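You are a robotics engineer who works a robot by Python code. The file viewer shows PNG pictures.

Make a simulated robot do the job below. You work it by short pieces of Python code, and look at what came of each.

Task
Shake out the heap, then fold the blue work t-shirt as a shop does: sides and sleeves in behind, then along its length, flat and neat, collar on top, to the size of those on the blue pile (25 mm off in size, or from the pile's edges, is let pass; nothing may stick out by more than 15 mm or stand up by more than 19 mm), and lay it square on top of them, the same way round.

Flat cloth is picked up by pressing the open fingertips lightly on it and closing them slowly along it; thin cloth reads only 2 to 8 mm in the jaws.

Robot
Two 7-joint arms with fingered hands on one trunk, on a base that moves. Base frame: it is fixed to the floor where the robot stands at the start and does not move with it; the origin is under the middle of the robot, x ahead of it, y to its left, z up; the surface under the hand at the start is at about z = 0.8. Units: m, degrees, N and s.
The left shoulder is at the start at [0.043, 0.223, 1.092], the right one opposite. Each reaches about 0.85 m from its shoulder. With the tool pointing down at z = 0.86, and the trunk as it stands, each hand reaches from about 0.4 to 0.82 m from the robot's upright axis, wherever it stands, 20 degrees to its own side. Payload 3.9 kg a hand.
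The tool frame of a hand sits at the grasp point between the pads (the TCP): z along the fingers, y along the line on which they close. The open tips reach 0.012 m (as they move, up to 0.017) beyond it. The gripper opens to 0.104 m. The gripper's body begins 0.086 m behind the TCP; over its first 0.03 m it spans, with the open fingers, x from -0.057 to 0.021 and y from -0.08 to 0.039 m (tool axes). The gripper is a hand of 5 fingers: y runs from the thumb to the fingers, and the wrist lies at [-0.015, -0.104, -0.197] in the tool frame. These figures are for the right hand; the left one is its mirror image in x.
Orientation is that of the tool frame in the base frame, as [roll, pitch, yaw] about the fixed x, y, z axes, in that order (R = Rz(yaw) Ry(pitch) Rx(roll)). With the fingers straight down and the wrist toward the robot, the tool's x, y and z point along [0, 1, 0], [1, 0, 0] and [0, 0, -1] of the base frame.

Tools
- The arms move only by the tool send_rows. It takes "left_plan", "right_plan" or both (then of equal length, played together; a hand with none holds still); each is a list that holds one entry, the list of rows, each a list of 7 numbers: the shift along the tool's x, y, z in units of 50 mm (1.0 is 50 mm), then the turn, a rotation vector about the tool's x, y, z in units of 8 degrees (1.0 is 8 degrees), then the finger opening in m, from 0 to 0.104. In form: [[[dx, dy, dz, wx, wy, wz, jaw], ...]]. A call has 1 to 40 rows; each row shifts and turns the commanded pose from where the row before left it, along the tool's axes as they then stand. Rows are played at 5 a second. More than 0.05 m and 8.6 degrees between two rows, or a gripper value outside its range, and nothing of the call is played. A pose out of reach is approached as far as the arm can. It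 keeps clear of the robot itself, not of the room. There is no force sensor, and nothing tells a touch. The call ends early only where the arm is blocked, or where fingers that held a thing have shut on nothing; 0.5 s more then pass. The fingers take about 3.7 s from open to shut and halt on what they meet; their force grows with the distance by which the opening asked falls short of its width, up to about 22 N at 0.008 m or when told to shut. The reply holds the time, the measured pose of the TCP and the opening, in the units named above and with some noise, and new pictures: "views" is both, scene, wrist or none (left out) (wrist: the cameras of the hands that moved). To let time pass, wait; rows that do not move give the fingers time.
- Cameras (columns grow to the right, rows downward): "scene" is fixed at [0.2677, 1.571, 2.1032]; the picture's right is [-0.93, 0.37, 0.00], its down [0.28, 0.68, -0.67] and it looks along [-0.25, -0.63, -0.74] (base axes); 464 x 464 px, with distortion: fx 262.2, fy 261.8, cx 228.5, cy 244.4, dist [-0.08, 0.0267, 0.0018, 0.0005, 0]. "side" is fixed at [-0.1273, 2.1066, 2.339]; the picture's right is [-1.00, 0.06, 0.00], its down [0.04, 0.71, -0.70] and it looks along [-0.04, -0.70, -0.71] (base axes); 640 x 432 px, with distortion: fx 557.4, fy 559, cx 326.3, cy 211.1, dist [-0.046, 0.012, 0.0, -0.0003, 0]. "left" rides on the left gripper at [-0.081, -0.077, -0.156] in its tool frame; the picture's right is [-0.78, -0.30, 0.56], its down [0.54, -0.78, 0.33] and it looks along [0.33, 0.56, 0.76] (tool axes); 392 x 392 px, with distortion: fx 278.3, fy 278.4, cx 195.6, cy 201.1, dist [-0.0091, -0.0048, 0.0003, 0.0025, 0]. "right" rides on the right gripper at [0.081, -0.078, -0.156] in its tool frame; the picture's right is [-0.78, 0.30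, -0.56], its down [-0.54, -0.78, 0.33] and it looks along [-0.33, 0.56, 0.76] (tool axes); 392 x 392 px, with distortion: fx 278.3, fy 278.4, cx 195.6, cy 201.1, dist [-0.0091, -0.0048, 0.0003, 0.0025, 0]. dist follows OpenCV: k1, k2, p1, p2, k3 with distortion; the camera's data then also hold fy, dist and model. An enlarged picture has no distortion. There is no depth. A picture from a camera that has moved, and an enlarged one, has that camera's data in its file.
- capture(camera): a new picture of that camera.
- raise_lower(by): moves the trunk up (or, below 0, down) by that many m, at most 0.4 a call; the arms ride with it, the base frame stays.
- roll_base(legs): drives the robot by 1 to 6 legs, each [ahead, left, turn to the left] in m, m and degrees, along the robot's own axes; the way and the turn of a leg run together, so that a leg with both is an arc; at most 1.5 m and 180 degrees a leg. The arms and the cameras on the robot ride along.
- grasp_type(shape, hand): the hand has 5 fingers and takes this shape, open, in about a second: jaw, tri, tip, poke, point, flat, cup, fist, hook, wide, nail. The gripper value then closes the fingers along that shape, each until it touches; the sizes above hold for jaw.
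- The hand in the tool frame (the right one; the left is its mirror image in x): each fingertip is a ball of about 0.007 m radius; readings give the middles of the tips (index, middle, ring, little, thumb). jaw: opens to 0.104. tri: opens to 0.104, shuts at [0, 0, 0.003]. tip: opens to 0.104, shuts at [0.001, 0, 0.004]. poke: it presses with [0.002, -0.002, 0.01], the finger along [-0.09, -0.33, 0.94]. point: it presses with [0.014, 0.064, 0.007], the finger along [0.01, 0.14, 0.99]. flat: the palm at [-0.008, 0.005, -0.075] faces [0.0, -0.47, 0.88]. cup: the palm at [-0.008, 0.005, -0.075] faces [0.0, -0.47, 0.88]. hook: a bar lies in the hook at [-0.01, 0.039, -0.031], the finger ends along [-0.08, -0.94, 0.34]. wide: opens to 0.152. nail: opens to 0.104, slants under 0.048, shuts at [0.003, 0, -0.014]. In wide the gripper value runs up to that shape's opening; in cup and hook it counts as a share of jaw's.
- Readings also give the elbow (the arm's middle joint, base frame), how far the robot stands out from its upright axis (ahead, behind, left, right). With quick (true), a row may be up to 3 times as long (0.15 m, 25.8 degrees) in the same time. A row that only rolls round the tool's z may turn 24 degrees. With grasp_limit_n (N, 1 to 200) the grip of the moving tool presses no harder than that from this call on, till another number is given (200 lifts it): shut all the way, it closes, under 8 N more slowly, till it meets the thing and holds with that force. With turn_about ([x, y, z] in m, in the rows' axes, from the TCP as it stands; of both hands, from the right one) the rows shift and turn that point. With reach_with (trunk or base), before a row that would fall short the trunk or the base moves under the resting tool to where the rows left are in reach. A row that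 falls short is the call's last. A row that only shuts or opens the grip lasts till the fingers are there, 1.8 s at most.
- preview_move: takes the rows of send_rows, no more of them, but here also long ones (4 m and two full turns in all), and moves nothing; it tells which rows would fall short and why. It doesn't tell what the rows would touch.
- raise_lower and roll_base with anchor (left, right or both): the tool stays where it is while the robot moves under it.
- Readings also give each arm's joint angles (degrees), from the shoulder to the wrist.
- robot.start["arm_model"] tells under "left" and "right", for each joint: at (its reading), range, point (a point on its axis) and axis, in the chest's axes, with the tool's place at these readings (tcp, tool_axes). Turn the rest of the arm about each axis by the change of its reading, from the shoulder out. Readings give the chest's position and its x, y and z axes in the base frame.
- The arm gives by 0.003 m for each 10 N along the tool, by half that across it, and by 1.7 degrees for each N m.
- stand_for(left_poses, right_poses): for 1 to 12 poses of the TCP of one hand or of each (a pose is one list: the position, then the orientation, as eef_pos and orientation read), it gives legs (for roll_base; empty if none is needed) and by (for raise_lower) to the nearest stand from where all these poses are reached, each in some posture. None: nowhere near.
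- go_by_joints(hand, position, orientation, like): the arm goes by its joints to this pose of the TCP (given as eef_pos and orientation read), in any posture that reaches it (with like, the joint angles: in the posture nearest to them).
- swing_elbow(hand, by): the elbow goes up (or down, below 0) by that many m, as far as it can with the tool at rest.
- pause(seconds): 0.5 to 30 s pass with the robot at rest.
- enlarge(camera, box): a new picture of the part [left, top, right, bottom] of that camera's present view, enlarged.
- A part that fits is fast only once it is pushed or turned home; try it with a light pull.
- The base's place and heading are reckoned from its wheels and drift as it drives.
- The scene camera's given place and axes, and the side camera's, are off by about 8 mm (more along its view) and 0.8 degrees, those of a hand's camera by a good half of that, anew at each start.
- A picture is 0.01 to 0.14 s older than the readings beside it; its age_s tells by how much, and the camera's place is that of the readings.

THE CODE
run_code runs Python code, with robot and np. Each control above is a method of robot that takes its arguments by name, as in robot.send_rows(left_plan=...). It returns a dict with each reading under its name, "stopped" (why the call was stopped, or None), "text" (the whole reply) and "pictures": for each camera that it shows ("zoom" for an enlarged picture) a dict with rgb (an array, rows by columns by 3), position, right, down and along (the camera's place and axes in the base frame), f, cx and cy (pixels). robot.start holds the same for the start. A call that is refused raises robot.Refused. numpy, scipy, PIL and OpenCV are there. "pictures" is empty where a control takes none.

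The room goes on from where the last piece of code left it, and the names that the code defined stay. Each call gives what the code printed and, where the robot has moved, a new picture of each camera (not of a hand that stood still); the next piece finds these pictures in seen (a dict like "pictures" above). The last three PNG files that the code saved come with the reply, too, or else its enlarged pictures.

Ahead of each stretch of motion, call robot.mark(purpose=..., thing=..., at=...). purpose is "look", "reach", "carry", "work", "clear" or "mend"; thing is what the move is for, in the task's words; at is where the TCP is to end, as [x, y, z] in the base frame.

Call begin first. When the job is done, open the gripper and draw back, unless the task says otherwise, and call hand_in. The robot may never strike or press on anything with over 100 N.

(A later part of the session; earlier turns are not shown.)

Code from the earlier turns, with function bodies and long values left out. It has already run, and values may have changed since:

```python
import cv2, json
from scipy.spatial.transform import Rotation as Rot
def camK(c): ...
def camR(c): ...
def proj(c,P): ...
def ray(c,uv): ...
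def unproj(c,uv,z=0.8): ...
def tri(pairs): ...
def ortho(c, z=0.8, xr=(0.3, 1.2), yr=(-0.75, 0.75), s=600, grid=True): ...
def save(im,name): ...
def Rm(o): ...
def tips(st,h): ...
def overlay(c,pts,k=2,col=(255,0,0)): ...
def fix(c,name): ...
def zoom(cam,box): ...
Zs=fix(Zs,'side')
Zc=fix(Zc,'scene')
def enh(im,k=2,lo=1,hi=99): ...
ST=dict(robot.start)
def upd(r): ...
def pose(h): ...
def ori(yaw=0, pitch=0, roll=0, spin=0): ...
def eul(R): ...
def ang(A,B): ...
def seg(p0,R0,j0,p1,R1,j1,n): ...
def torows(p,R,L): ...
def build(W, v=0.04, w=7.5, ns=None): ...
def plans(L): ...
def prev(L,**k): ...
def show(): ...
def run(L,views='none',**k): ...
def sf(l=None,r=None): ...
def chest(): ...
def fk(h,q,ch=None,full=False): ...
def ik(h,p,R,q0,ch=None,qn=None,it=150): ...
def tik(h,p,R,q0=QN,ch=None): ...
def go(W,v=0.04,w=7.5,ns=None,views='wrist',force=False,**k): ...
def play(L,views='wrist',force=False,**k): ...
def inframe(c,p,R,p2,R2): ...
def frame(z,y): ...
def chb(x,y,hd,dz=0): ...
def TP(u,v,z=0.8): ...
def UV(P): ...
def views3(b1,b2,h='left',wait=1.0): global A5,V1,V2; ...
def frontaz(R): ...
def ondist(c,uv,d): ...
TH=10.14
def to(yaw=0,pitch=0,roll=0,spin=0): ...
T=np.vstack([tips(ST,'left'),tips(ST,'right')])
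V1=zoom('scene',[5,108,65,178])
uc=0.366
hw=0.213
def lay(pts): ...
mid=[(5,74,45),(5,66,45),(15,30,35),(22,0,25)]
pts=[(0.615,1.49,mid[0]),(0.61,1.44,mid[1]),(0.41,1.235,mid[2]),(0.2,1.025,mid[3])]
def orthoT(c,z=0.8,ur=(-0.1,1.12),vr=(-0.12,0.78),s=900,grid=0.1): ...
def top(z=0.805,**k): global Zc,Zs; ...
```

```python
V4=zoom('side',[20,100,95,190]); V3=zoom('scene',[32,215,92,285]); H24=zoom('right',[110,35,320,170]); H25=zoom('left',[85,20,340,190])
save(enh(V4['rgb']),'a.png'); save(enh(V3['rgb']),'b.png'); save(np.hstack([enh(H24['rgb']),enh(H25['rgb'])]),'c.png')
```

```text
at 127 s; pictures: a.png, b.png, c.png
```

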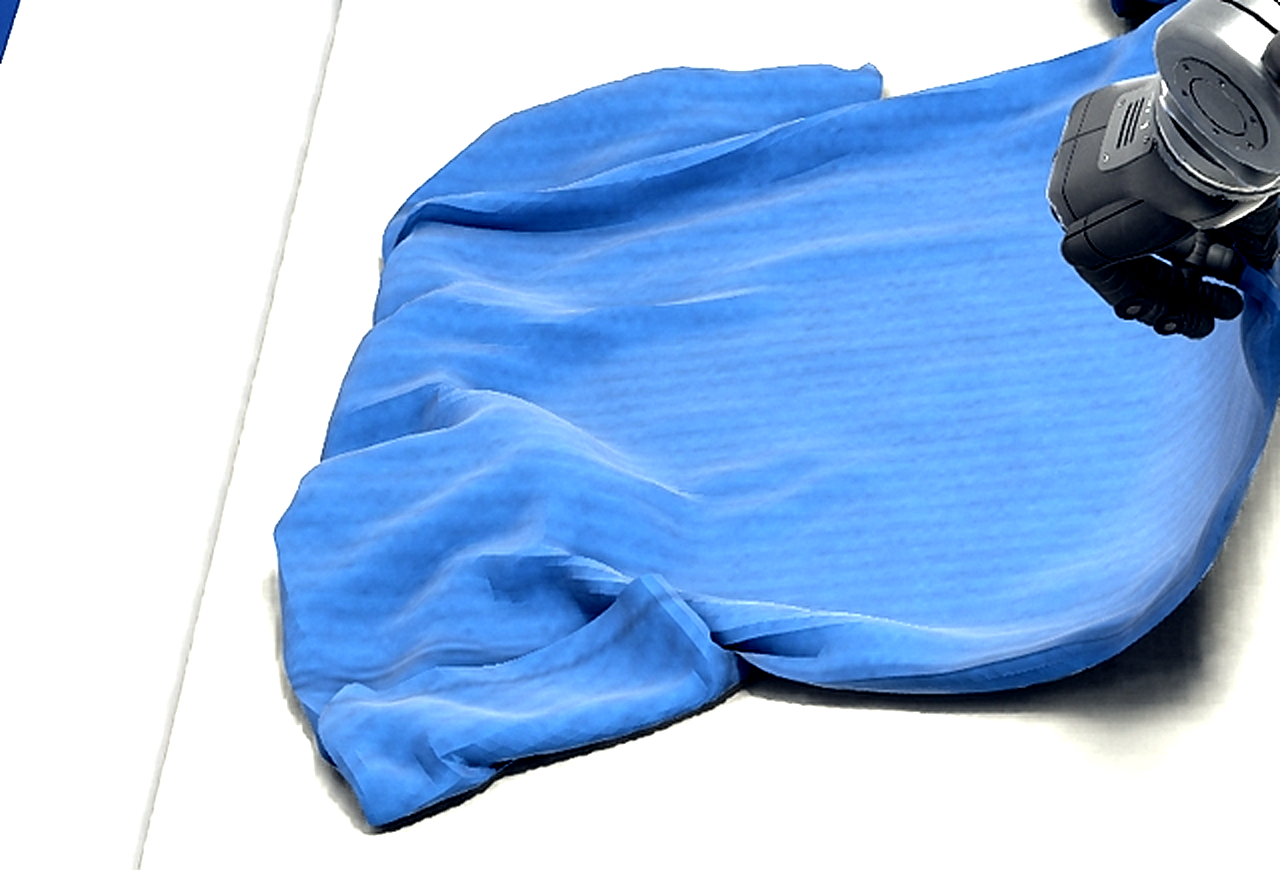

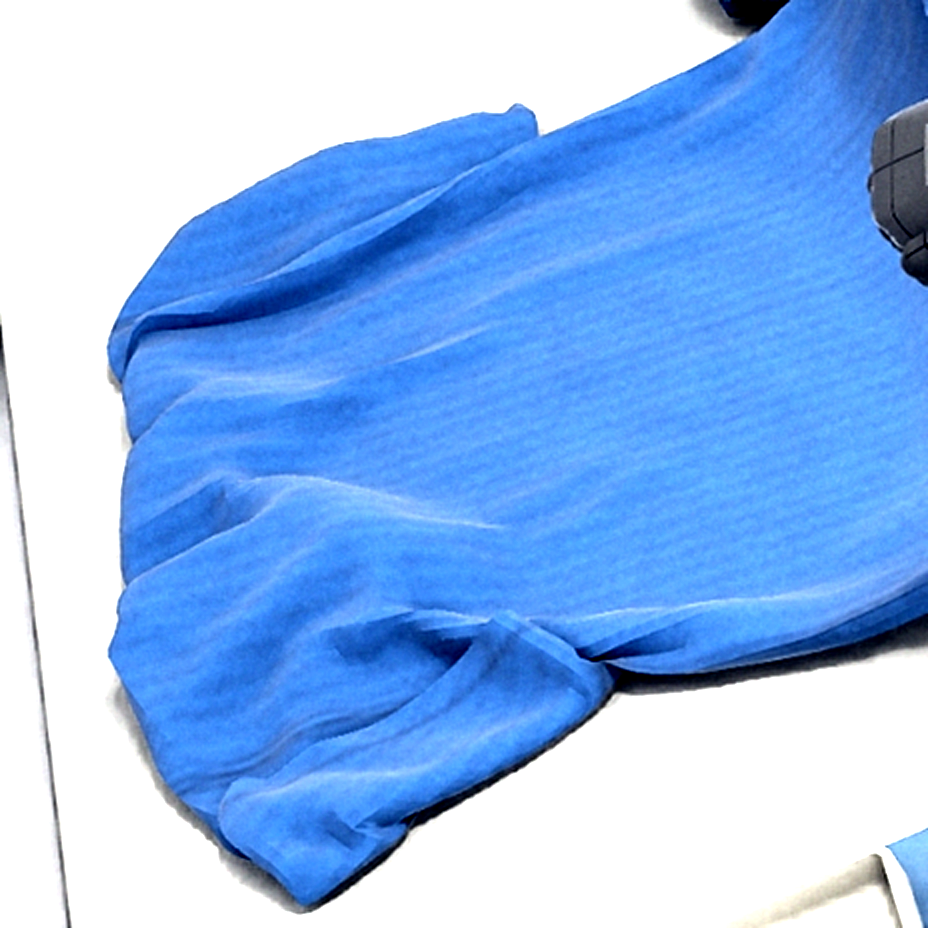

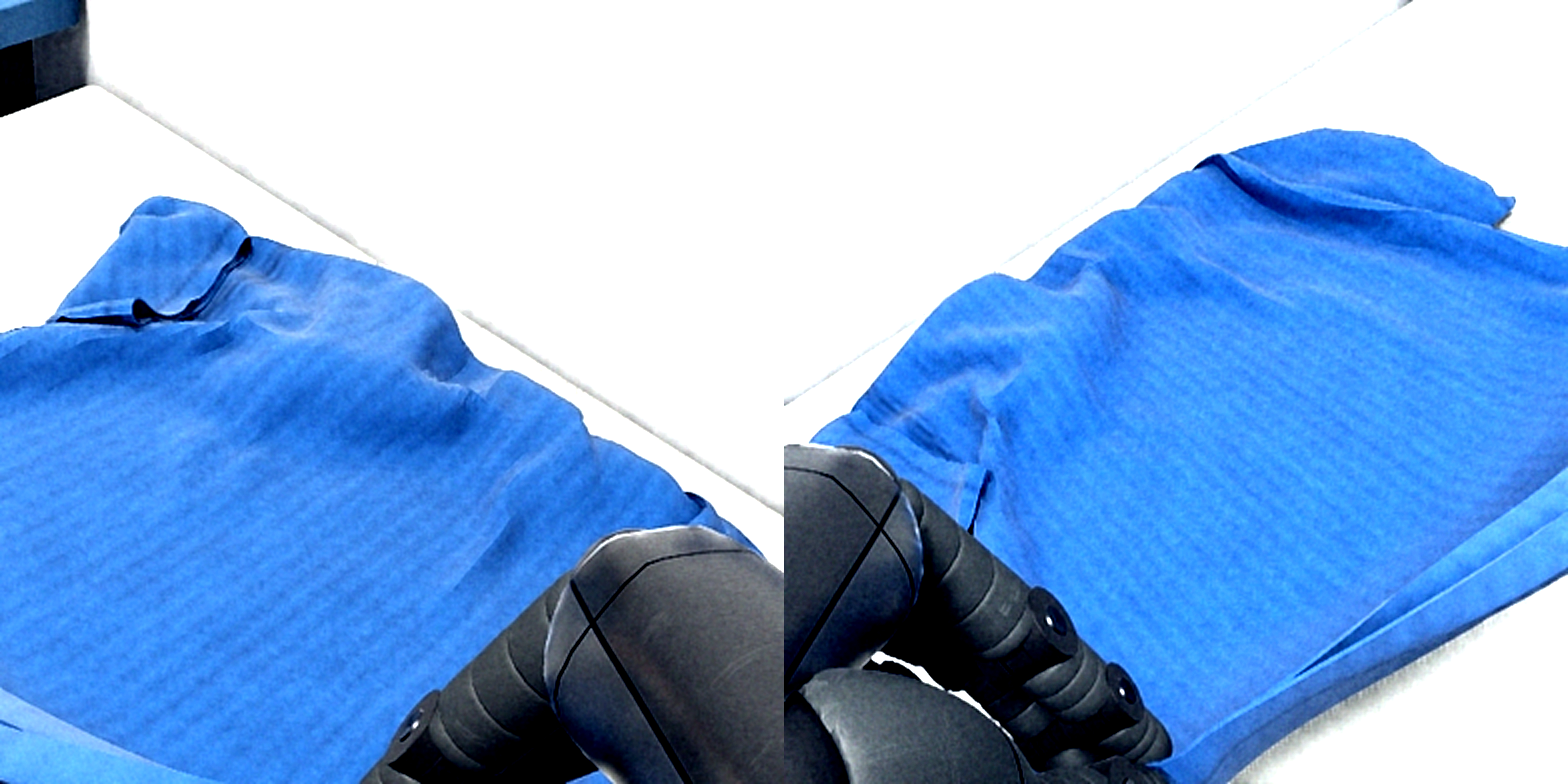

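```python
pts=[(0.08,0.90,(22,-12,15)),(0.0,0.85,(22,-18,12))]
prev(build(lay(pts+[(-0.05,0.84,(22,-25,10))]),v=0.03))
r=go(lay(pts),v=0.03,w=6)
top(ur=(-0.1,0.85))
```

```text
preview 12 rows: every row is in reach
left fingertips at the last pose, as now bent (base frame): [[0.315, 0.247, 0.834], [0.314, 0.262, 0.834], [0.318, 0.28, 0.835], [0.329, 0.296, 0.842], [0.307, 0.255, 0.839]]
right fingertips at the last pose, as now bent (base frame): [[0.39, -0.164, 0.834], [0.397, -0.174, 0.831], [0.402, -0.191, 0.834], [0.417, -0.201, 0.842], [0.386, -0.173, 0.84]]
left [0.3619, 0.2618, 0.8508] [-162.2, 12.1, 77.9] w 0.0 elb [0.219, 0.565, 1.213] q [70.3, 74.3, -122.4, 137.8, 31.3, -42.8, 64.1]
right [0.4364, -0.1586, 0.8506] [-162.2, -12.2, 122.4] w 0.0001 elb [0.402, -0.491, 1.215] q [68.3, 76.4, -120.8, 138.0, -148.6, 42.1, -117.2]
t 129.9 base [0.2111, 0.0213, 10.7] chest [0.1827, 0.015, 1.2586] [0.9833, 0.182, -0.0013] trunk [-0.373, 0.018] stopped None
at 130 s; pictures: scene, right, left, side, a.png, b.png, c.png
```

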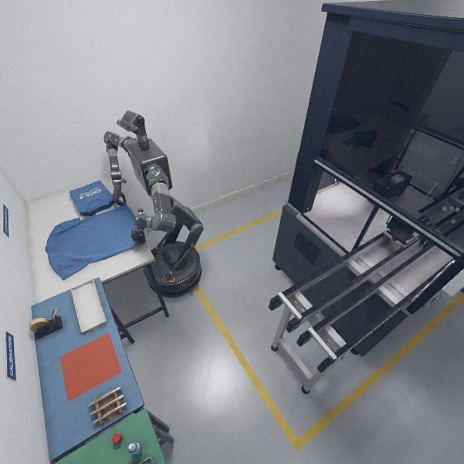

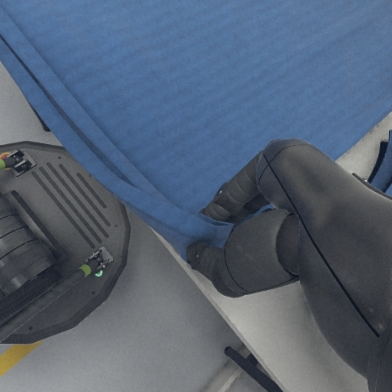

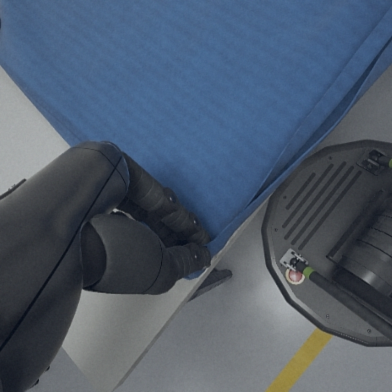

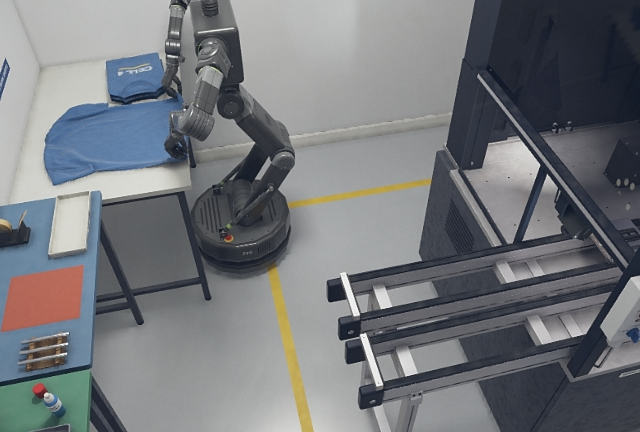

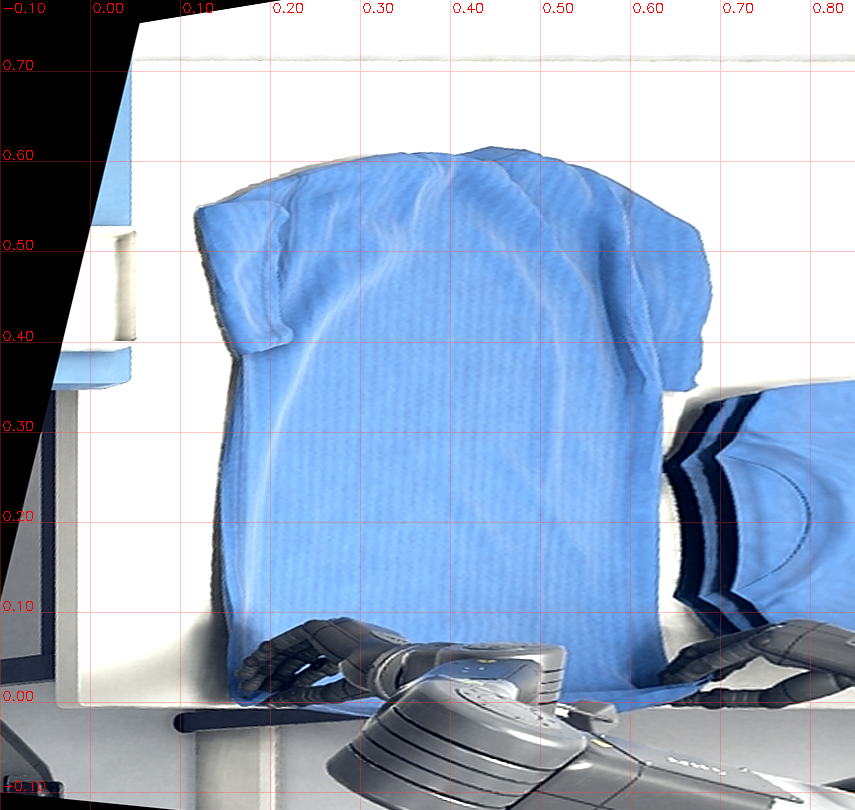

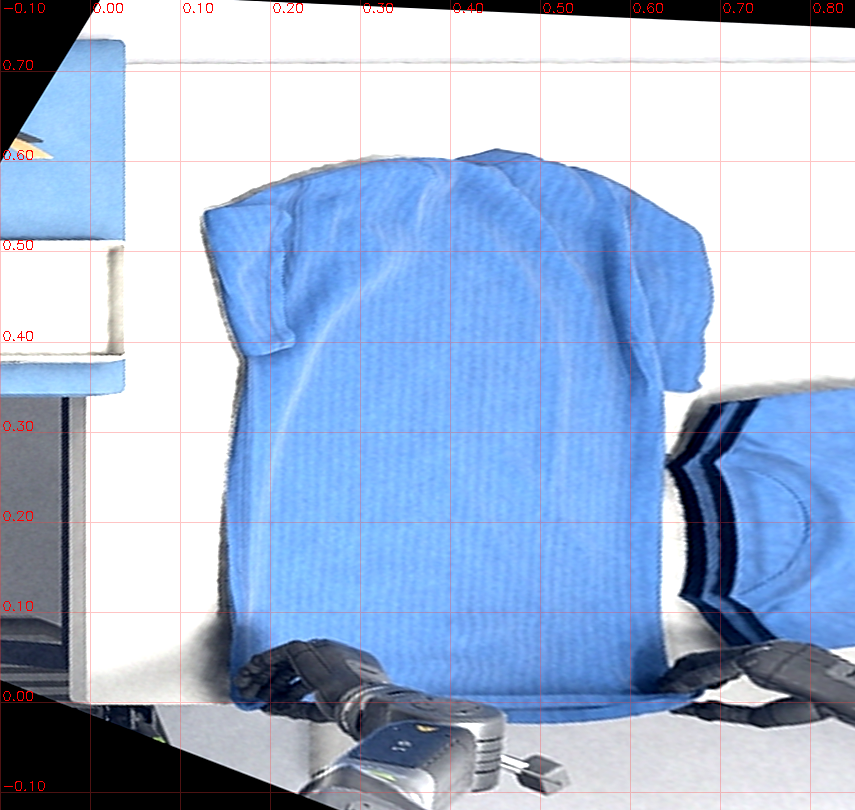

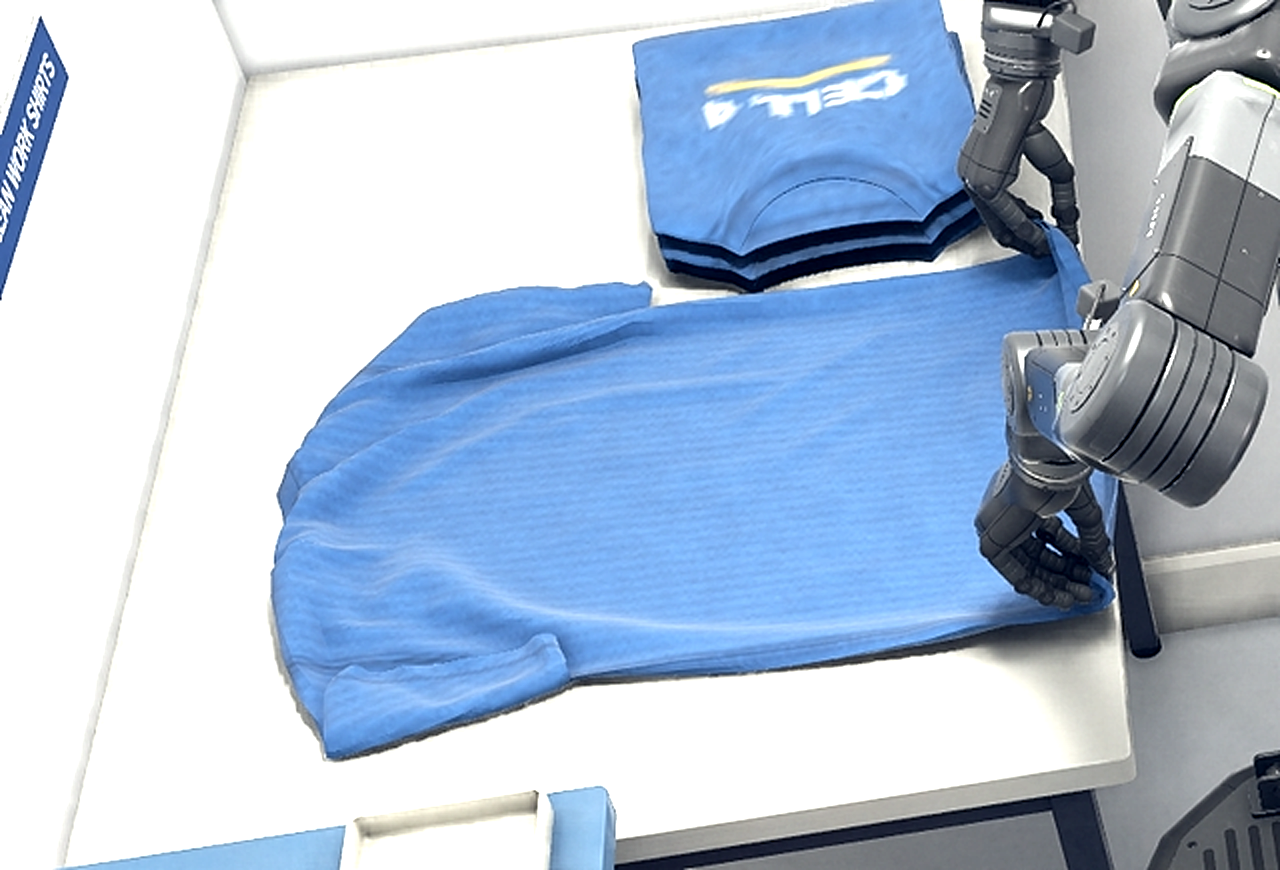

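```python
robot.mark(purpose='clear',thing='blue work t-shirt (let go of the hem)',at=[float(a) for a in TP(0.14,0.12,1.05)])
W=lay([(-0.02,0.824,(22,-8,10))])
for h,s in(('left',-1),('right',1)):
    W[h]+=[(None,None,0.05),(TP(uc+s*(hw+0.01),-0.025,0.875),to(s*22,-12,s*10),0.055),(TP(uc+s*(hw+0.02),0.25,1.12),to(s*25,5,s*10),0.06)]
r=go(W,v=[0.015,0.02,0.02,0.045],w=6)
if r: top(ur=(-0.1,0.85))
```

```text
NOT RUN: left hand would fall short: row 7, 8 (row 7: joint 4 at its end (1 is at the shoulder); short by 0.014 m and 1.0 degrees; another posture of the arm reaches the last pose; with reach_with the robot looks for a place from which the rows are in reach)
right hand would fall short: row 7, 8 (row 7: joint 4 at its end (1 is at the shoulder); short by 0.015 m and 1.0 degrees; another posture of the arm reaches the last pose; with reach_with the robot looks for a place from which the rows are in reach)
left fingertips at the last pose, as now bent (base frame): [[0.612, 0.318, 1.114], [0.61, 0.332, 1.113], [0.614, 0.351, 1.113], [0.619, 0.367, 1.123], [0.602, 0.325, 1.115]]
right fingertips at the
at 130 s; pictures: scene, side
```

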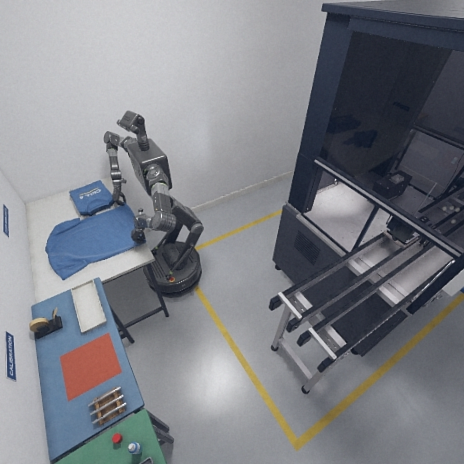

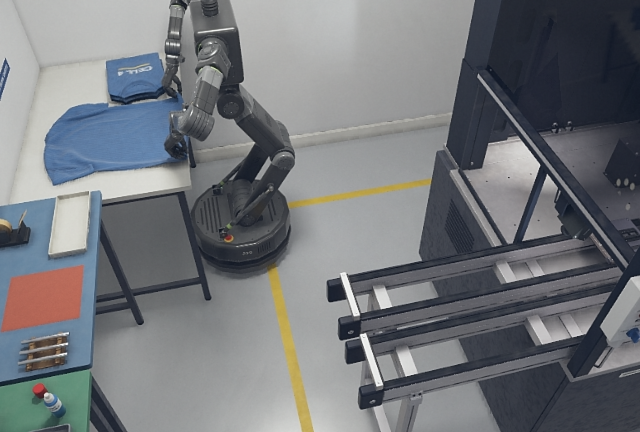

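```python
W=lay([(-0.015,0.826,(22,-12,10))])
for h,s in(('left',-1),('right',1)):
    W[h]+=[(None,None,0.05),(TP(uc+s*(hw+0.02),-0.015,0.872),to(s*25,-25,s*10),0.055),(TP(uc+s*(hw+0.02),0.1,0.95),to(s*25,-12,s*10),0.06),(TP(uc+s*(hw+0.02),0.3,1.14),to(s*25,5,s*10),0.06)]
r=go(W,v=[0.015,0.02,0.02,0.04,0.045],w=6)
if r: top(ur=(-0.1,0.85))
```

```text
left [0.6576, 0.3341, 1.1373] [175.5, 9.8, 75.0] w 0.0589 elb [0.286, 0.551, 1.3] q [105.6, 63.7, -98.3, 106.0, 93.0, -51.4, 22.0]
right [0.739, -0.1237, 1.1374] [175.4, -9.9, 125.0] w 0.0594 elb [0.493, -0.394, 1.134] q [51.9, 47.5, -23.4, 106.6, -109.9, 87.0, -163.9]
t 138.2 base [0.2111, 0.0213, 10.7] chest [0.1848, 0.0156, 1.2593] [0.9833, 0.1821, -0.0029] trunk [-0.373, 0.018] stopped None
at 138 s; pictures: scene, right, left, side, a.png, b.png, c.png
```

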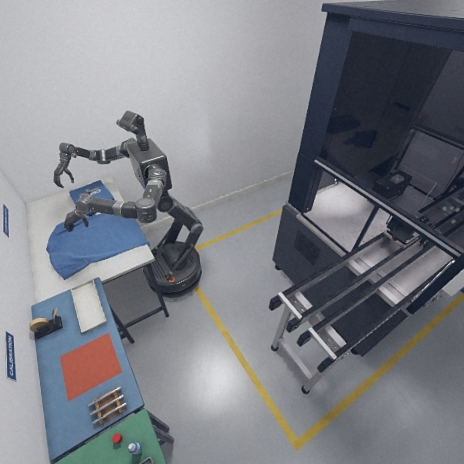

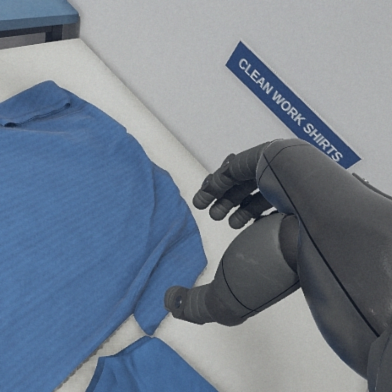

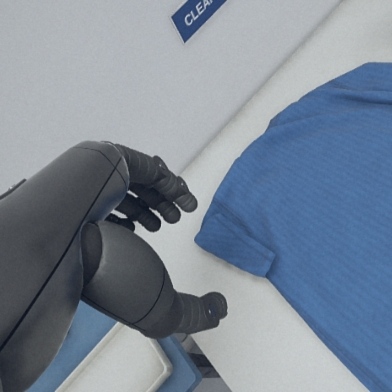

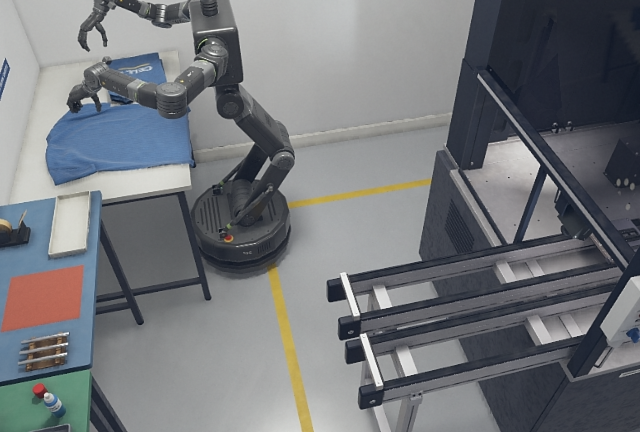

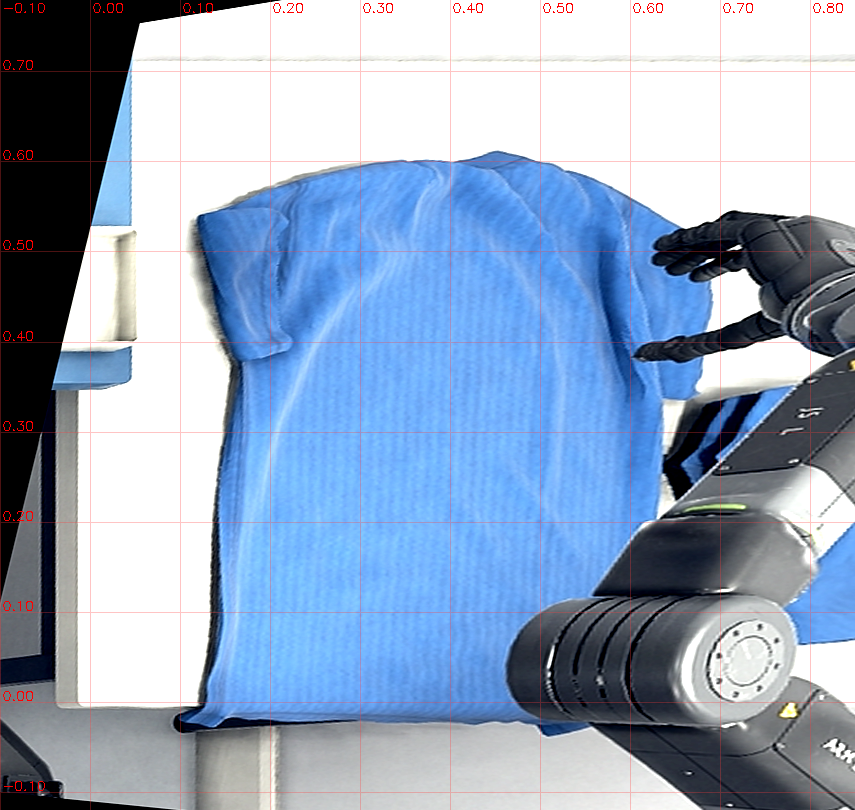

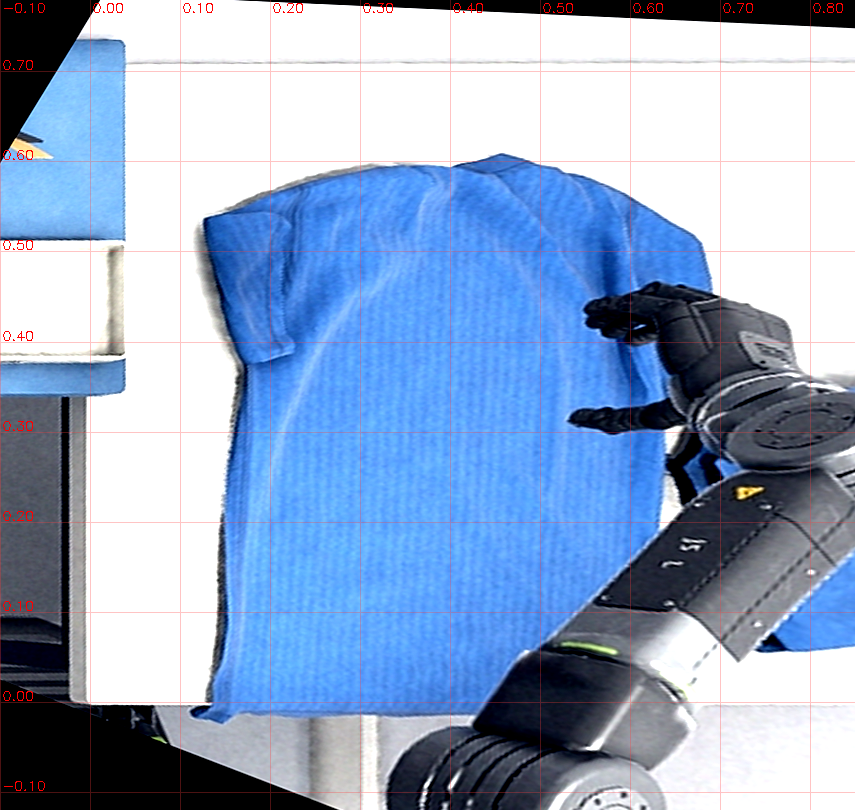

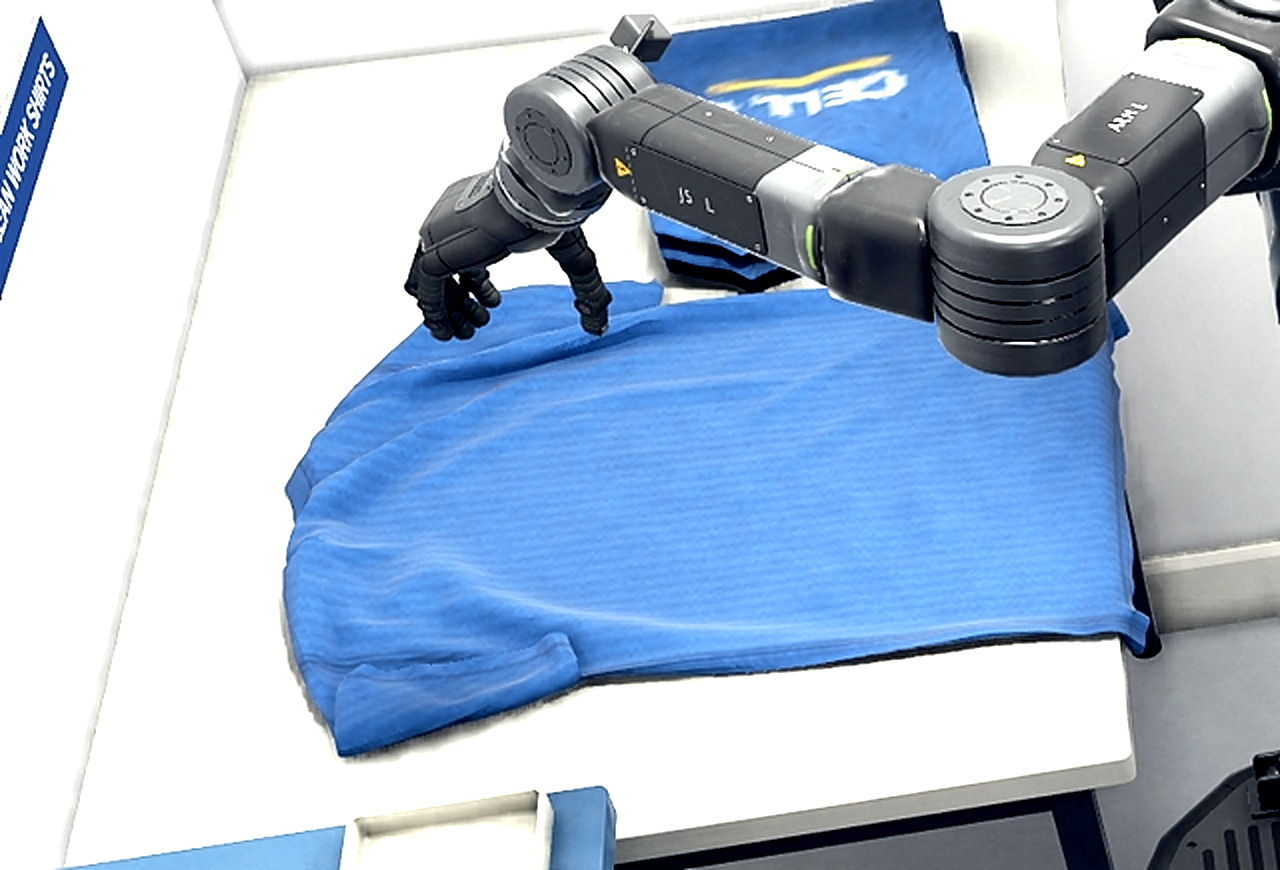

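```python
H26=zoom('left',[185,160,315,290]); H27=zoom('right',[100,150,240,345]); H28=zoom('right',[0,65,110,150])
save(enh(H26['rgb']),'a.png'); save(enh(H27['rgb']),'b.png'); save(enh(H28['rgb']),'c.png')
```

```text
at 138 s; pictures: a.png, b.png, c.png
```

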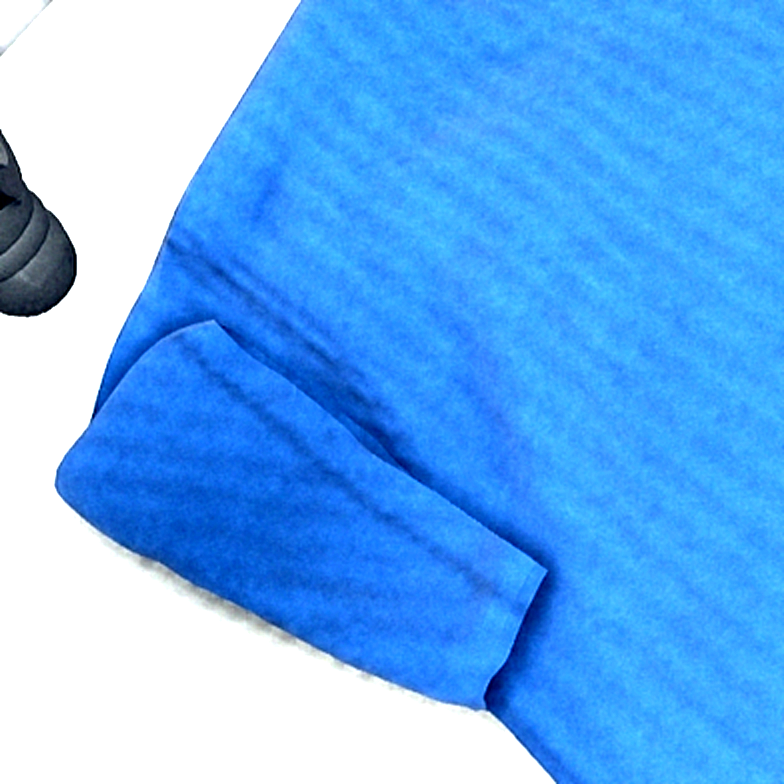

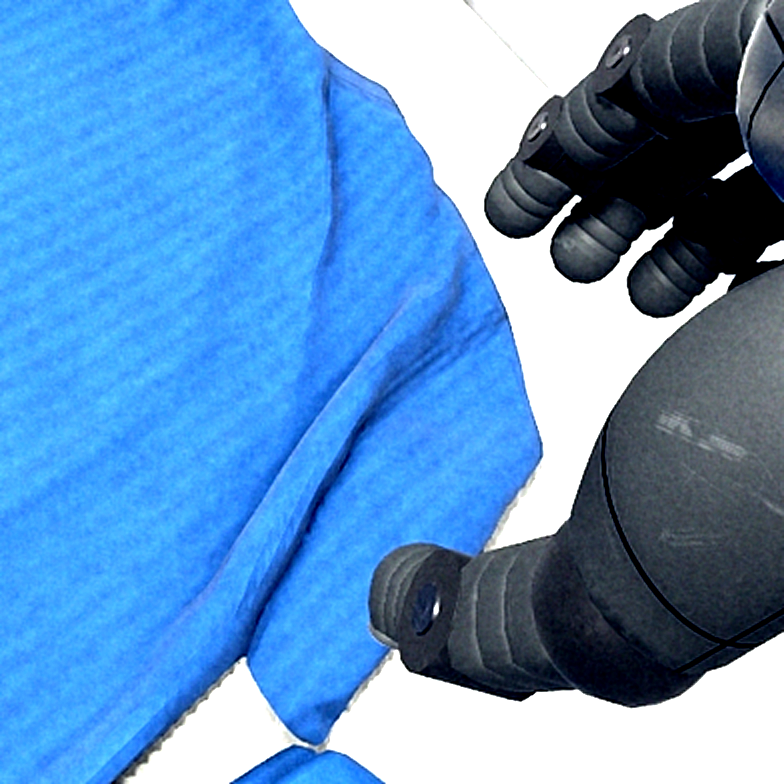

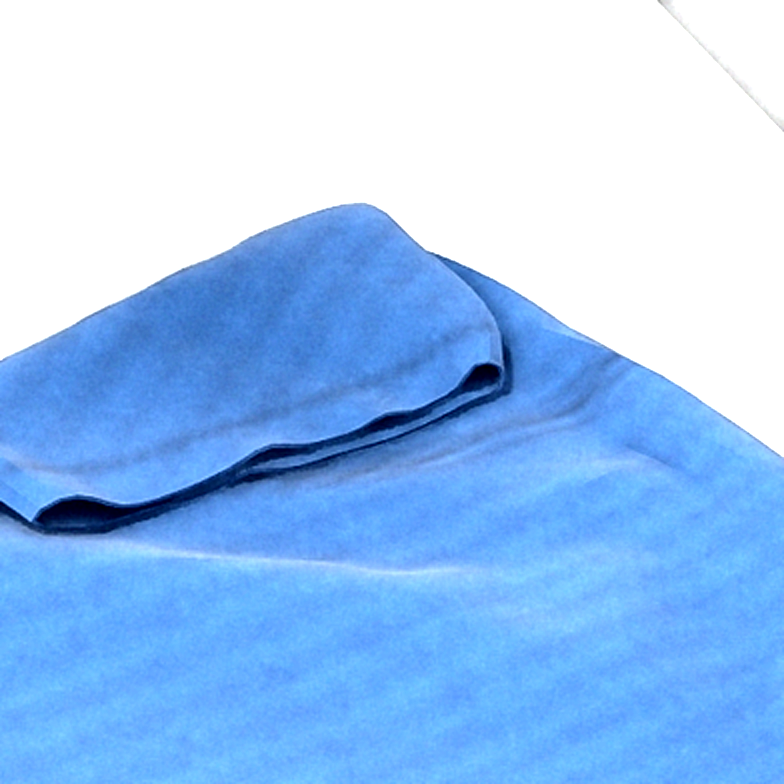

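```python
V4=zoom('side',[40,130,110,190]); V3=zoom('scene',[42,245,82,285])
for k,a,b in[('top corner',(216,321),(500,367)),('low corner',(547,570),(38,520)),('outer',(57,485),(365,205)),('seam top',(166,240),(620,357))]:
    P,e=tri([(H26,np.array(a)/2),(H28,np.array(b)/2)]); print(k,UV(P).round(3),e)
for k,uv in[('r top',(541,455)),('r low',(322,745)),('r armpit',(247,658)),('r seam top',(505,315)),('r collar',(388,92))]:
    print(k,UV(unproj(H27,[np.array(uv)/2],0.806)).round(3))
L0=seen['left']; R0=seen['right']
print(UV(tri([(L0,(270,119)),(R0,(169,172))])[0]))
save(enh(V4['rgb']),'a.png'); save(np.hstack([orthoT(L0,0.806,ur=(0.05,0.75),vr=(0.25,0.7),s=1100,grid=0.05),orthoT(R0,0.806,ur=(0.05,0.75),vr=(0.25,0.7),s=1100,grid=0.05)]),'b.png')
```

```text
top corner [[0.202 0.526 0.822]] [array([0.1, 0.1]), array([ 0. , -0.1])]
low corner [[0.205 0.384 0.818]] [array([-1.5, -1.3]), array([-2.1,  1.1])]
outer [[0.124 0.535 0.814]] [array([-0.1, -0.1]), array([-0.2,  0.1])]
seam top [[0.214 0.562 0.825]] [array([1.1, 1. ]), array([ 1.2, -1.1])]
r top [[0.656 0.52  0.806]]
r low [[0.669 0.344 0.806]]
r armpit [[0.621 0.344 0.806]]
r seam top [[0.59  0.564 0.806]]
r collar [[0.449 0.611 0.806]]
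[[0.44996074 0.60671508 0.81465158]]
at 138 s; pictures: a.png, b.png
```

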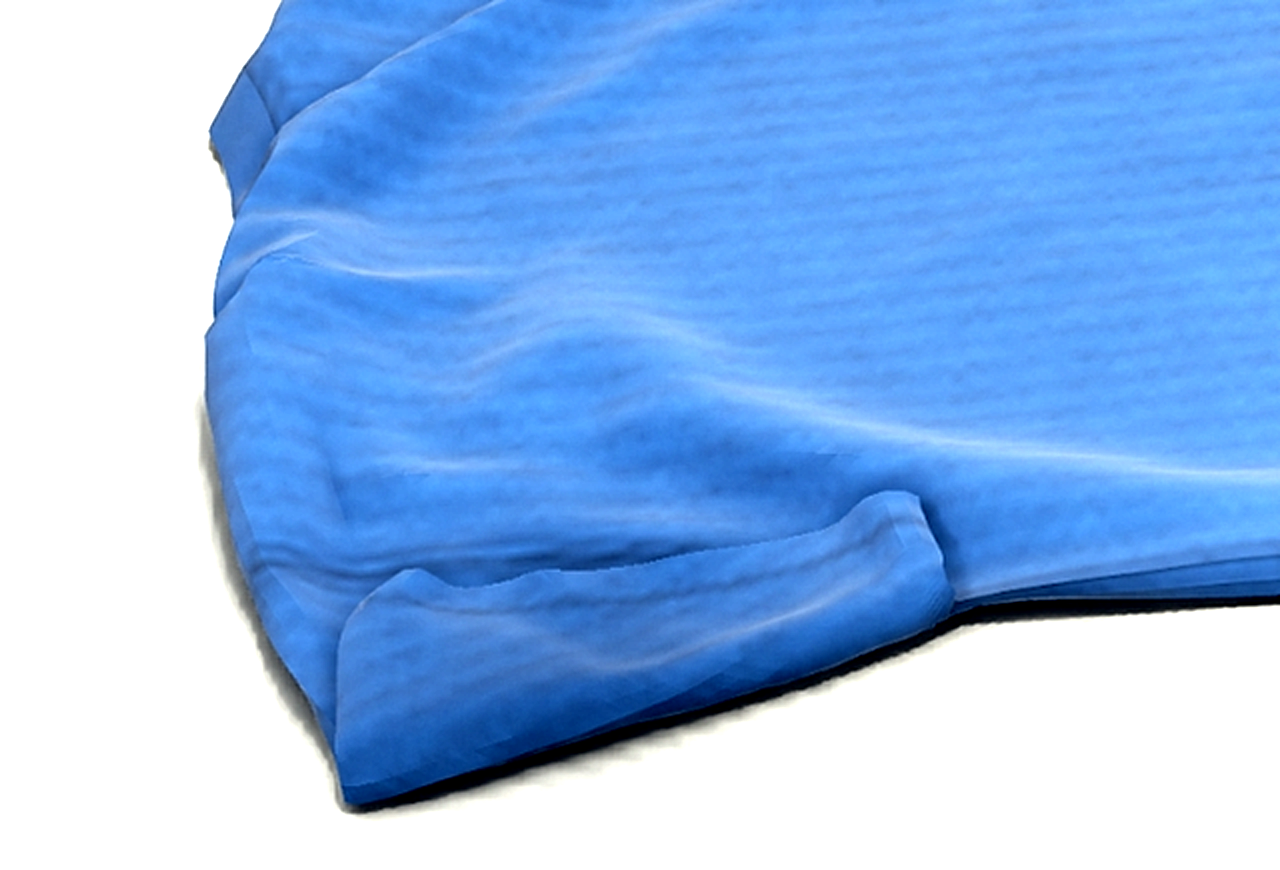

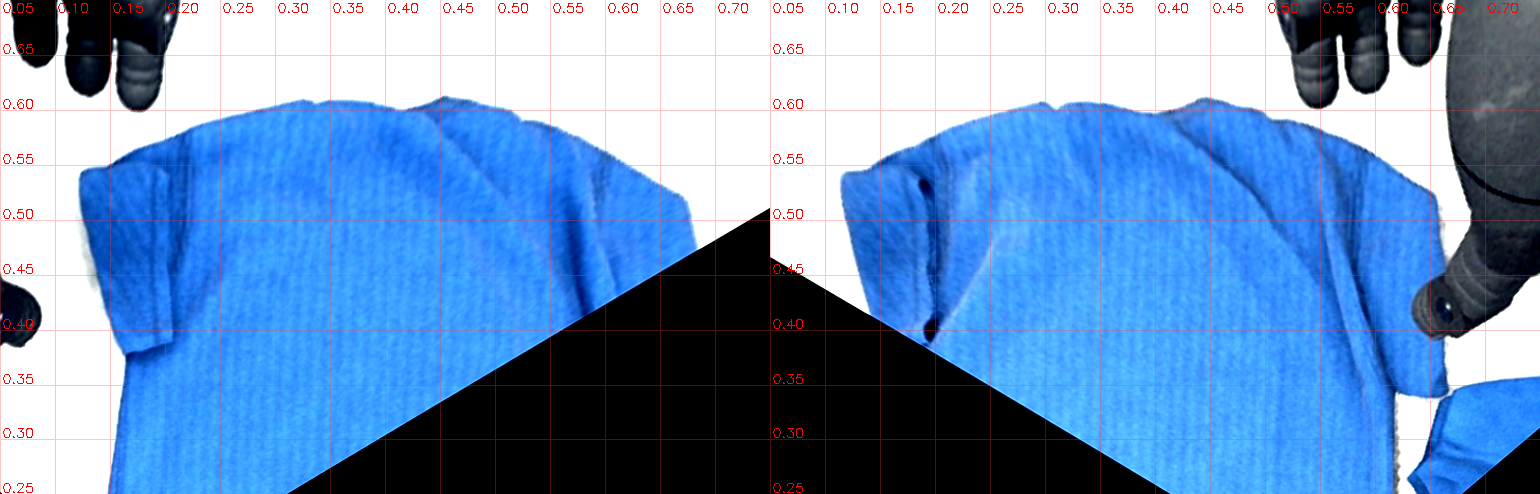

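```python
robot.mark(purpose='reach',thing='blue work t-shirt (right sleeve)',at=[float(a) for a in TP(0.645,0.505,0.82)])
pt=TP(0.645,0.40,1.16); Rt=to(55,5,0)
q=tik('right',pt,Rt,[100,45,-80,90,90,-60,0])
q0=np.array(ST['right_joint angles'])
for t in np.linspace(0,1,9): print(UV(fk('right',q0+(q-q0)*t)[0]).round(2),end=' ')
try:
    r=upd(robot.go_by_joints(hand='right',position=[float(a) for a in pt],orientation=eul(Rt),like=[float(a) for a in q])); show()
except robot.Refused as e: print('refused',e)
```

```text
right [ 0.84 -0.15  1.16] [ 90.  48. -73.  65. 108. -73. -39.] err 0.0 0.0 elb [ 0.54 -0.38  1.27]
[[0.6  0.3  1.14]] [[0.5  0.29 1.22]] [[0.47 0.3  1.34]] [[0.51 0.35 1.43]] [[0.6  0.45 1.46]] [[0.68 0.52 1.39]] [[0.71 0.54 1.28]] [[0.69 0.49 1.18]] [[0.64 0.4  1.16]] left [0.6574, 0.3338, 1.1373] [175.5, 9.7, 75.0] w 0.0589 elb [0.285, 0.551, 1.301] q [105.4, 63.8, -98.2, 106.3, 92.8, -51.3, 22.2]
right [0.8432, -0.1522, 1.1599] [175.1, -0.1, 155.2] w 0.0595 elb [0.537, -0.379, 1.259] q [87.7, 47.4, -67.4, 65.1, 105.3, -74.7, -38.3]
t 144.2 base [0.2111, 0.0213, 10.7] chest [0.1855, 0.0156, 1.2602] [0.9833, 0.182, -0.0033] trunk [-0.373, 0.018] stopped None
at 144 s; pictures: scene, right, side
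```

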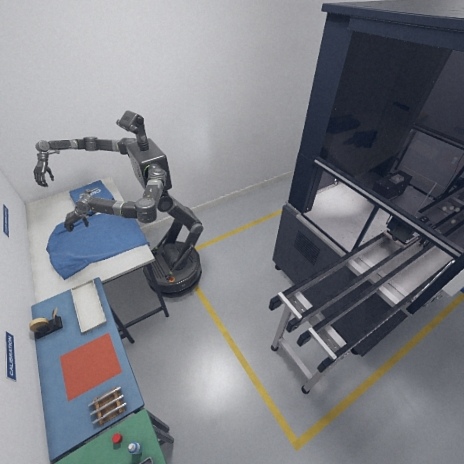

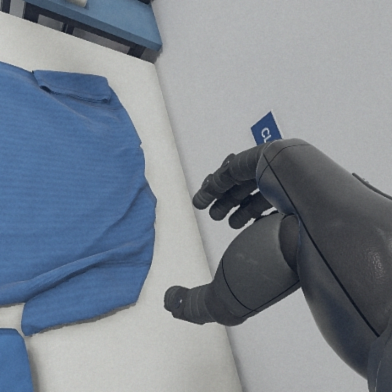

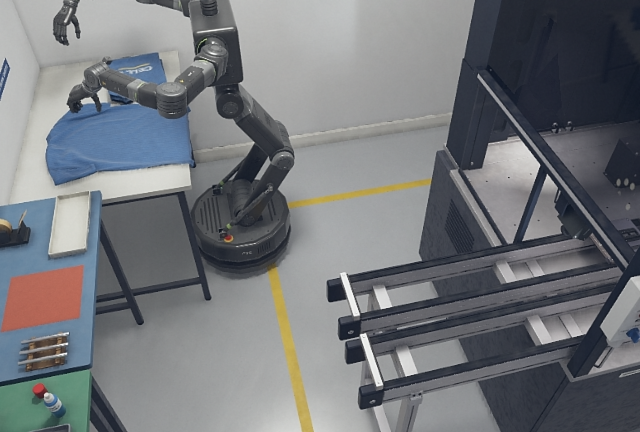

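```python
r=upd(robot.raise_lower(by=-0.2)); show(); print(ST['stands out'])
def fw(R,a): # tilt the fingers away from the robot by a degrees
    return Rot.from_rotvec(np.array([-0.176,0.984,0])*np.radians(-a)).as_matrix()@R
def pv(W,**k):
    t=robot.preview_move(**plans(build(W,**k)))['text']; print([l[:220] for l in t.split('\n') if 'fingertips' not in l])
for yw,a in[(80,0),(80,12),(70,12),(60,0)]:
    print(yw,a); pv({'left':[(TP(0.19,0.51,0.825),fw(to(-yw),a),None),(TP(0.01,0.51,0.9),fw(to(-50),20),None),(TP(0.47,0.49,0.85),fw(to(-70),20),None)],
                     'right':[(TP(0.645,0.505,0.815),fw(to(yw),a),None),(TP(0.65,0.54,0.9),fw(to(60),20),None),(TP(0.65,0.54,0.9),fw(to(60),20),None)]})
```

```text
left [0.6564, 0.3343, 0.9385] [175.1, 9.8, 75.1] w 0.0589 elb [0.316, 0.564, 1.007] q [78.3, 65.9, -49.7, 116.6, 82.8, -70.2, 26.1]
right [0.8419, -0.1526, 0.9617] [175.1, 0.0, 155.1] w 0.0595 elb [0.575, -0.369, 0.978] q [78.2, 45.4, -32.0, 79.7, 86.6, -90.8, -29.3]
t 147.4 base [0.2111, 0.0213, 10.7] chest [0.2323, 0.0243, 1.0555] [0.9691, 0.1793, -0.1696] trunk [-0.173, 0.218] stopped None
[0.66, 0.42, 0.59, 0.52]
80 0
['left hand would fall short: row 8 (row 8: the arm is stretched; short by 0.01 m and 2.0 degrees; another posture of the arm reaches the last pose; with reach_with the robot looks for a place from which the rows are in re', 'right hand would fall short: row 7, 8 (row 7: the arm is stretched; short by 0.004 m and 0.0 degrees; another posture of the arm reaches the last pose; with reach_with the robot looks for a place from which the rows are ']
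80 12
['every row is in reach']
70 12
['every row is in reach']
60 0
['every row is in reach']
at 147 s; pictures: scene, right, left, side
```

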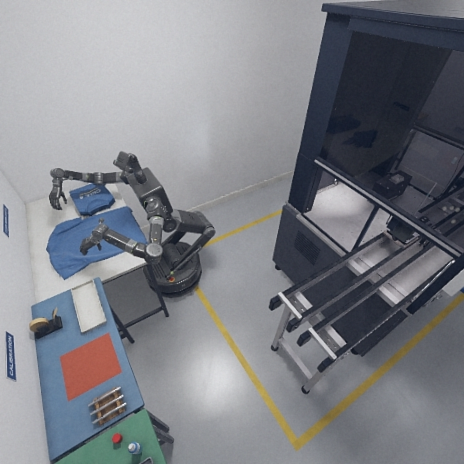

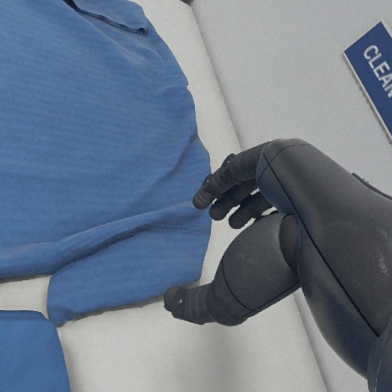

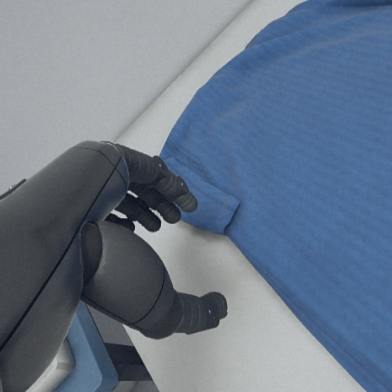

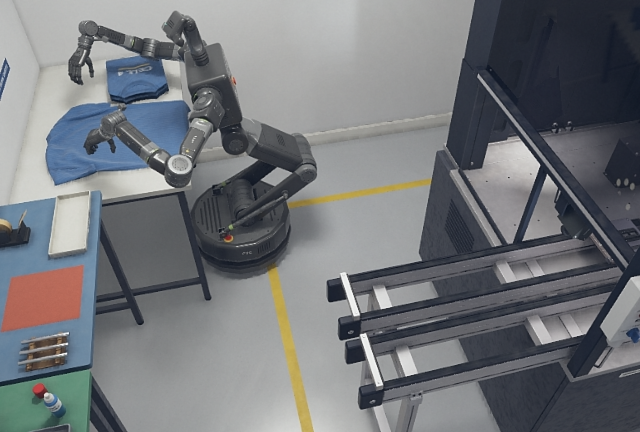

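```python
L1=robot.capture(camera='left')['pictures']['left']; R1=robot.capture(camera='right')['pictures']['right']
robot.mark(purpose='reach',thing='blue work t-shirt (both sleeve ends)',at=[float(a) for a in TP(0.195,0.508,0.83)])
RL=fw(to(-80),12); RR=fw(to(78),12)
r=go({'left':[(TP(0.195,0.50,0.872),RL,0.04)],'right':[(TP(0.648,0.49,0.865),RR,0.06)]},v=0.035,w=7)
if r:
    H26=zoom('left',[130,170,330,370]); H27=zoom('right',[60,170,260,370])
    save(enh(H26['rgb']),'a.png'); save(enh(H27['rgb']),'b.png')
    save(np.hstack([orthoT(r['pictures']['left'],0.815,ur=(0.08,0.38),vr=(0.35,0.65),s=2400,grid=0.05),orthoT(r['pictures']['right'],0.806,ur=(0.48,0.78),vr=(0.35,0.65),s=2400,grid=0.05)]),'c.png')
```

```text
left [0.8626, 0.3073, 0.8699] [178.0, -11.5, 20.5] w 0.0399 elb [0.503, 0.4241, 0.997] q [87.7, 24.4, -54.7, 49.6, 91.0, -76.9, -65.7]
right [0.9337, -0.1394, 0.8636] [177.3, 11.7, 177.8] w 0.0595 elb [0.612, -0.296, 0.978] q [82.1, 31.4, -37.1, 46.6, 83.1, -86.6, -76.0]
t 150.3 base [0.2111, 0.0213, 10.7] chest [0.2346, 0.0242, 1.0554] [0.9687, 0.1794, -0.1718] trunk [-0.173, 0.218] stopped None
at 150 s; pictures: scene, right, left, side, a.png, b.png, c.png
```

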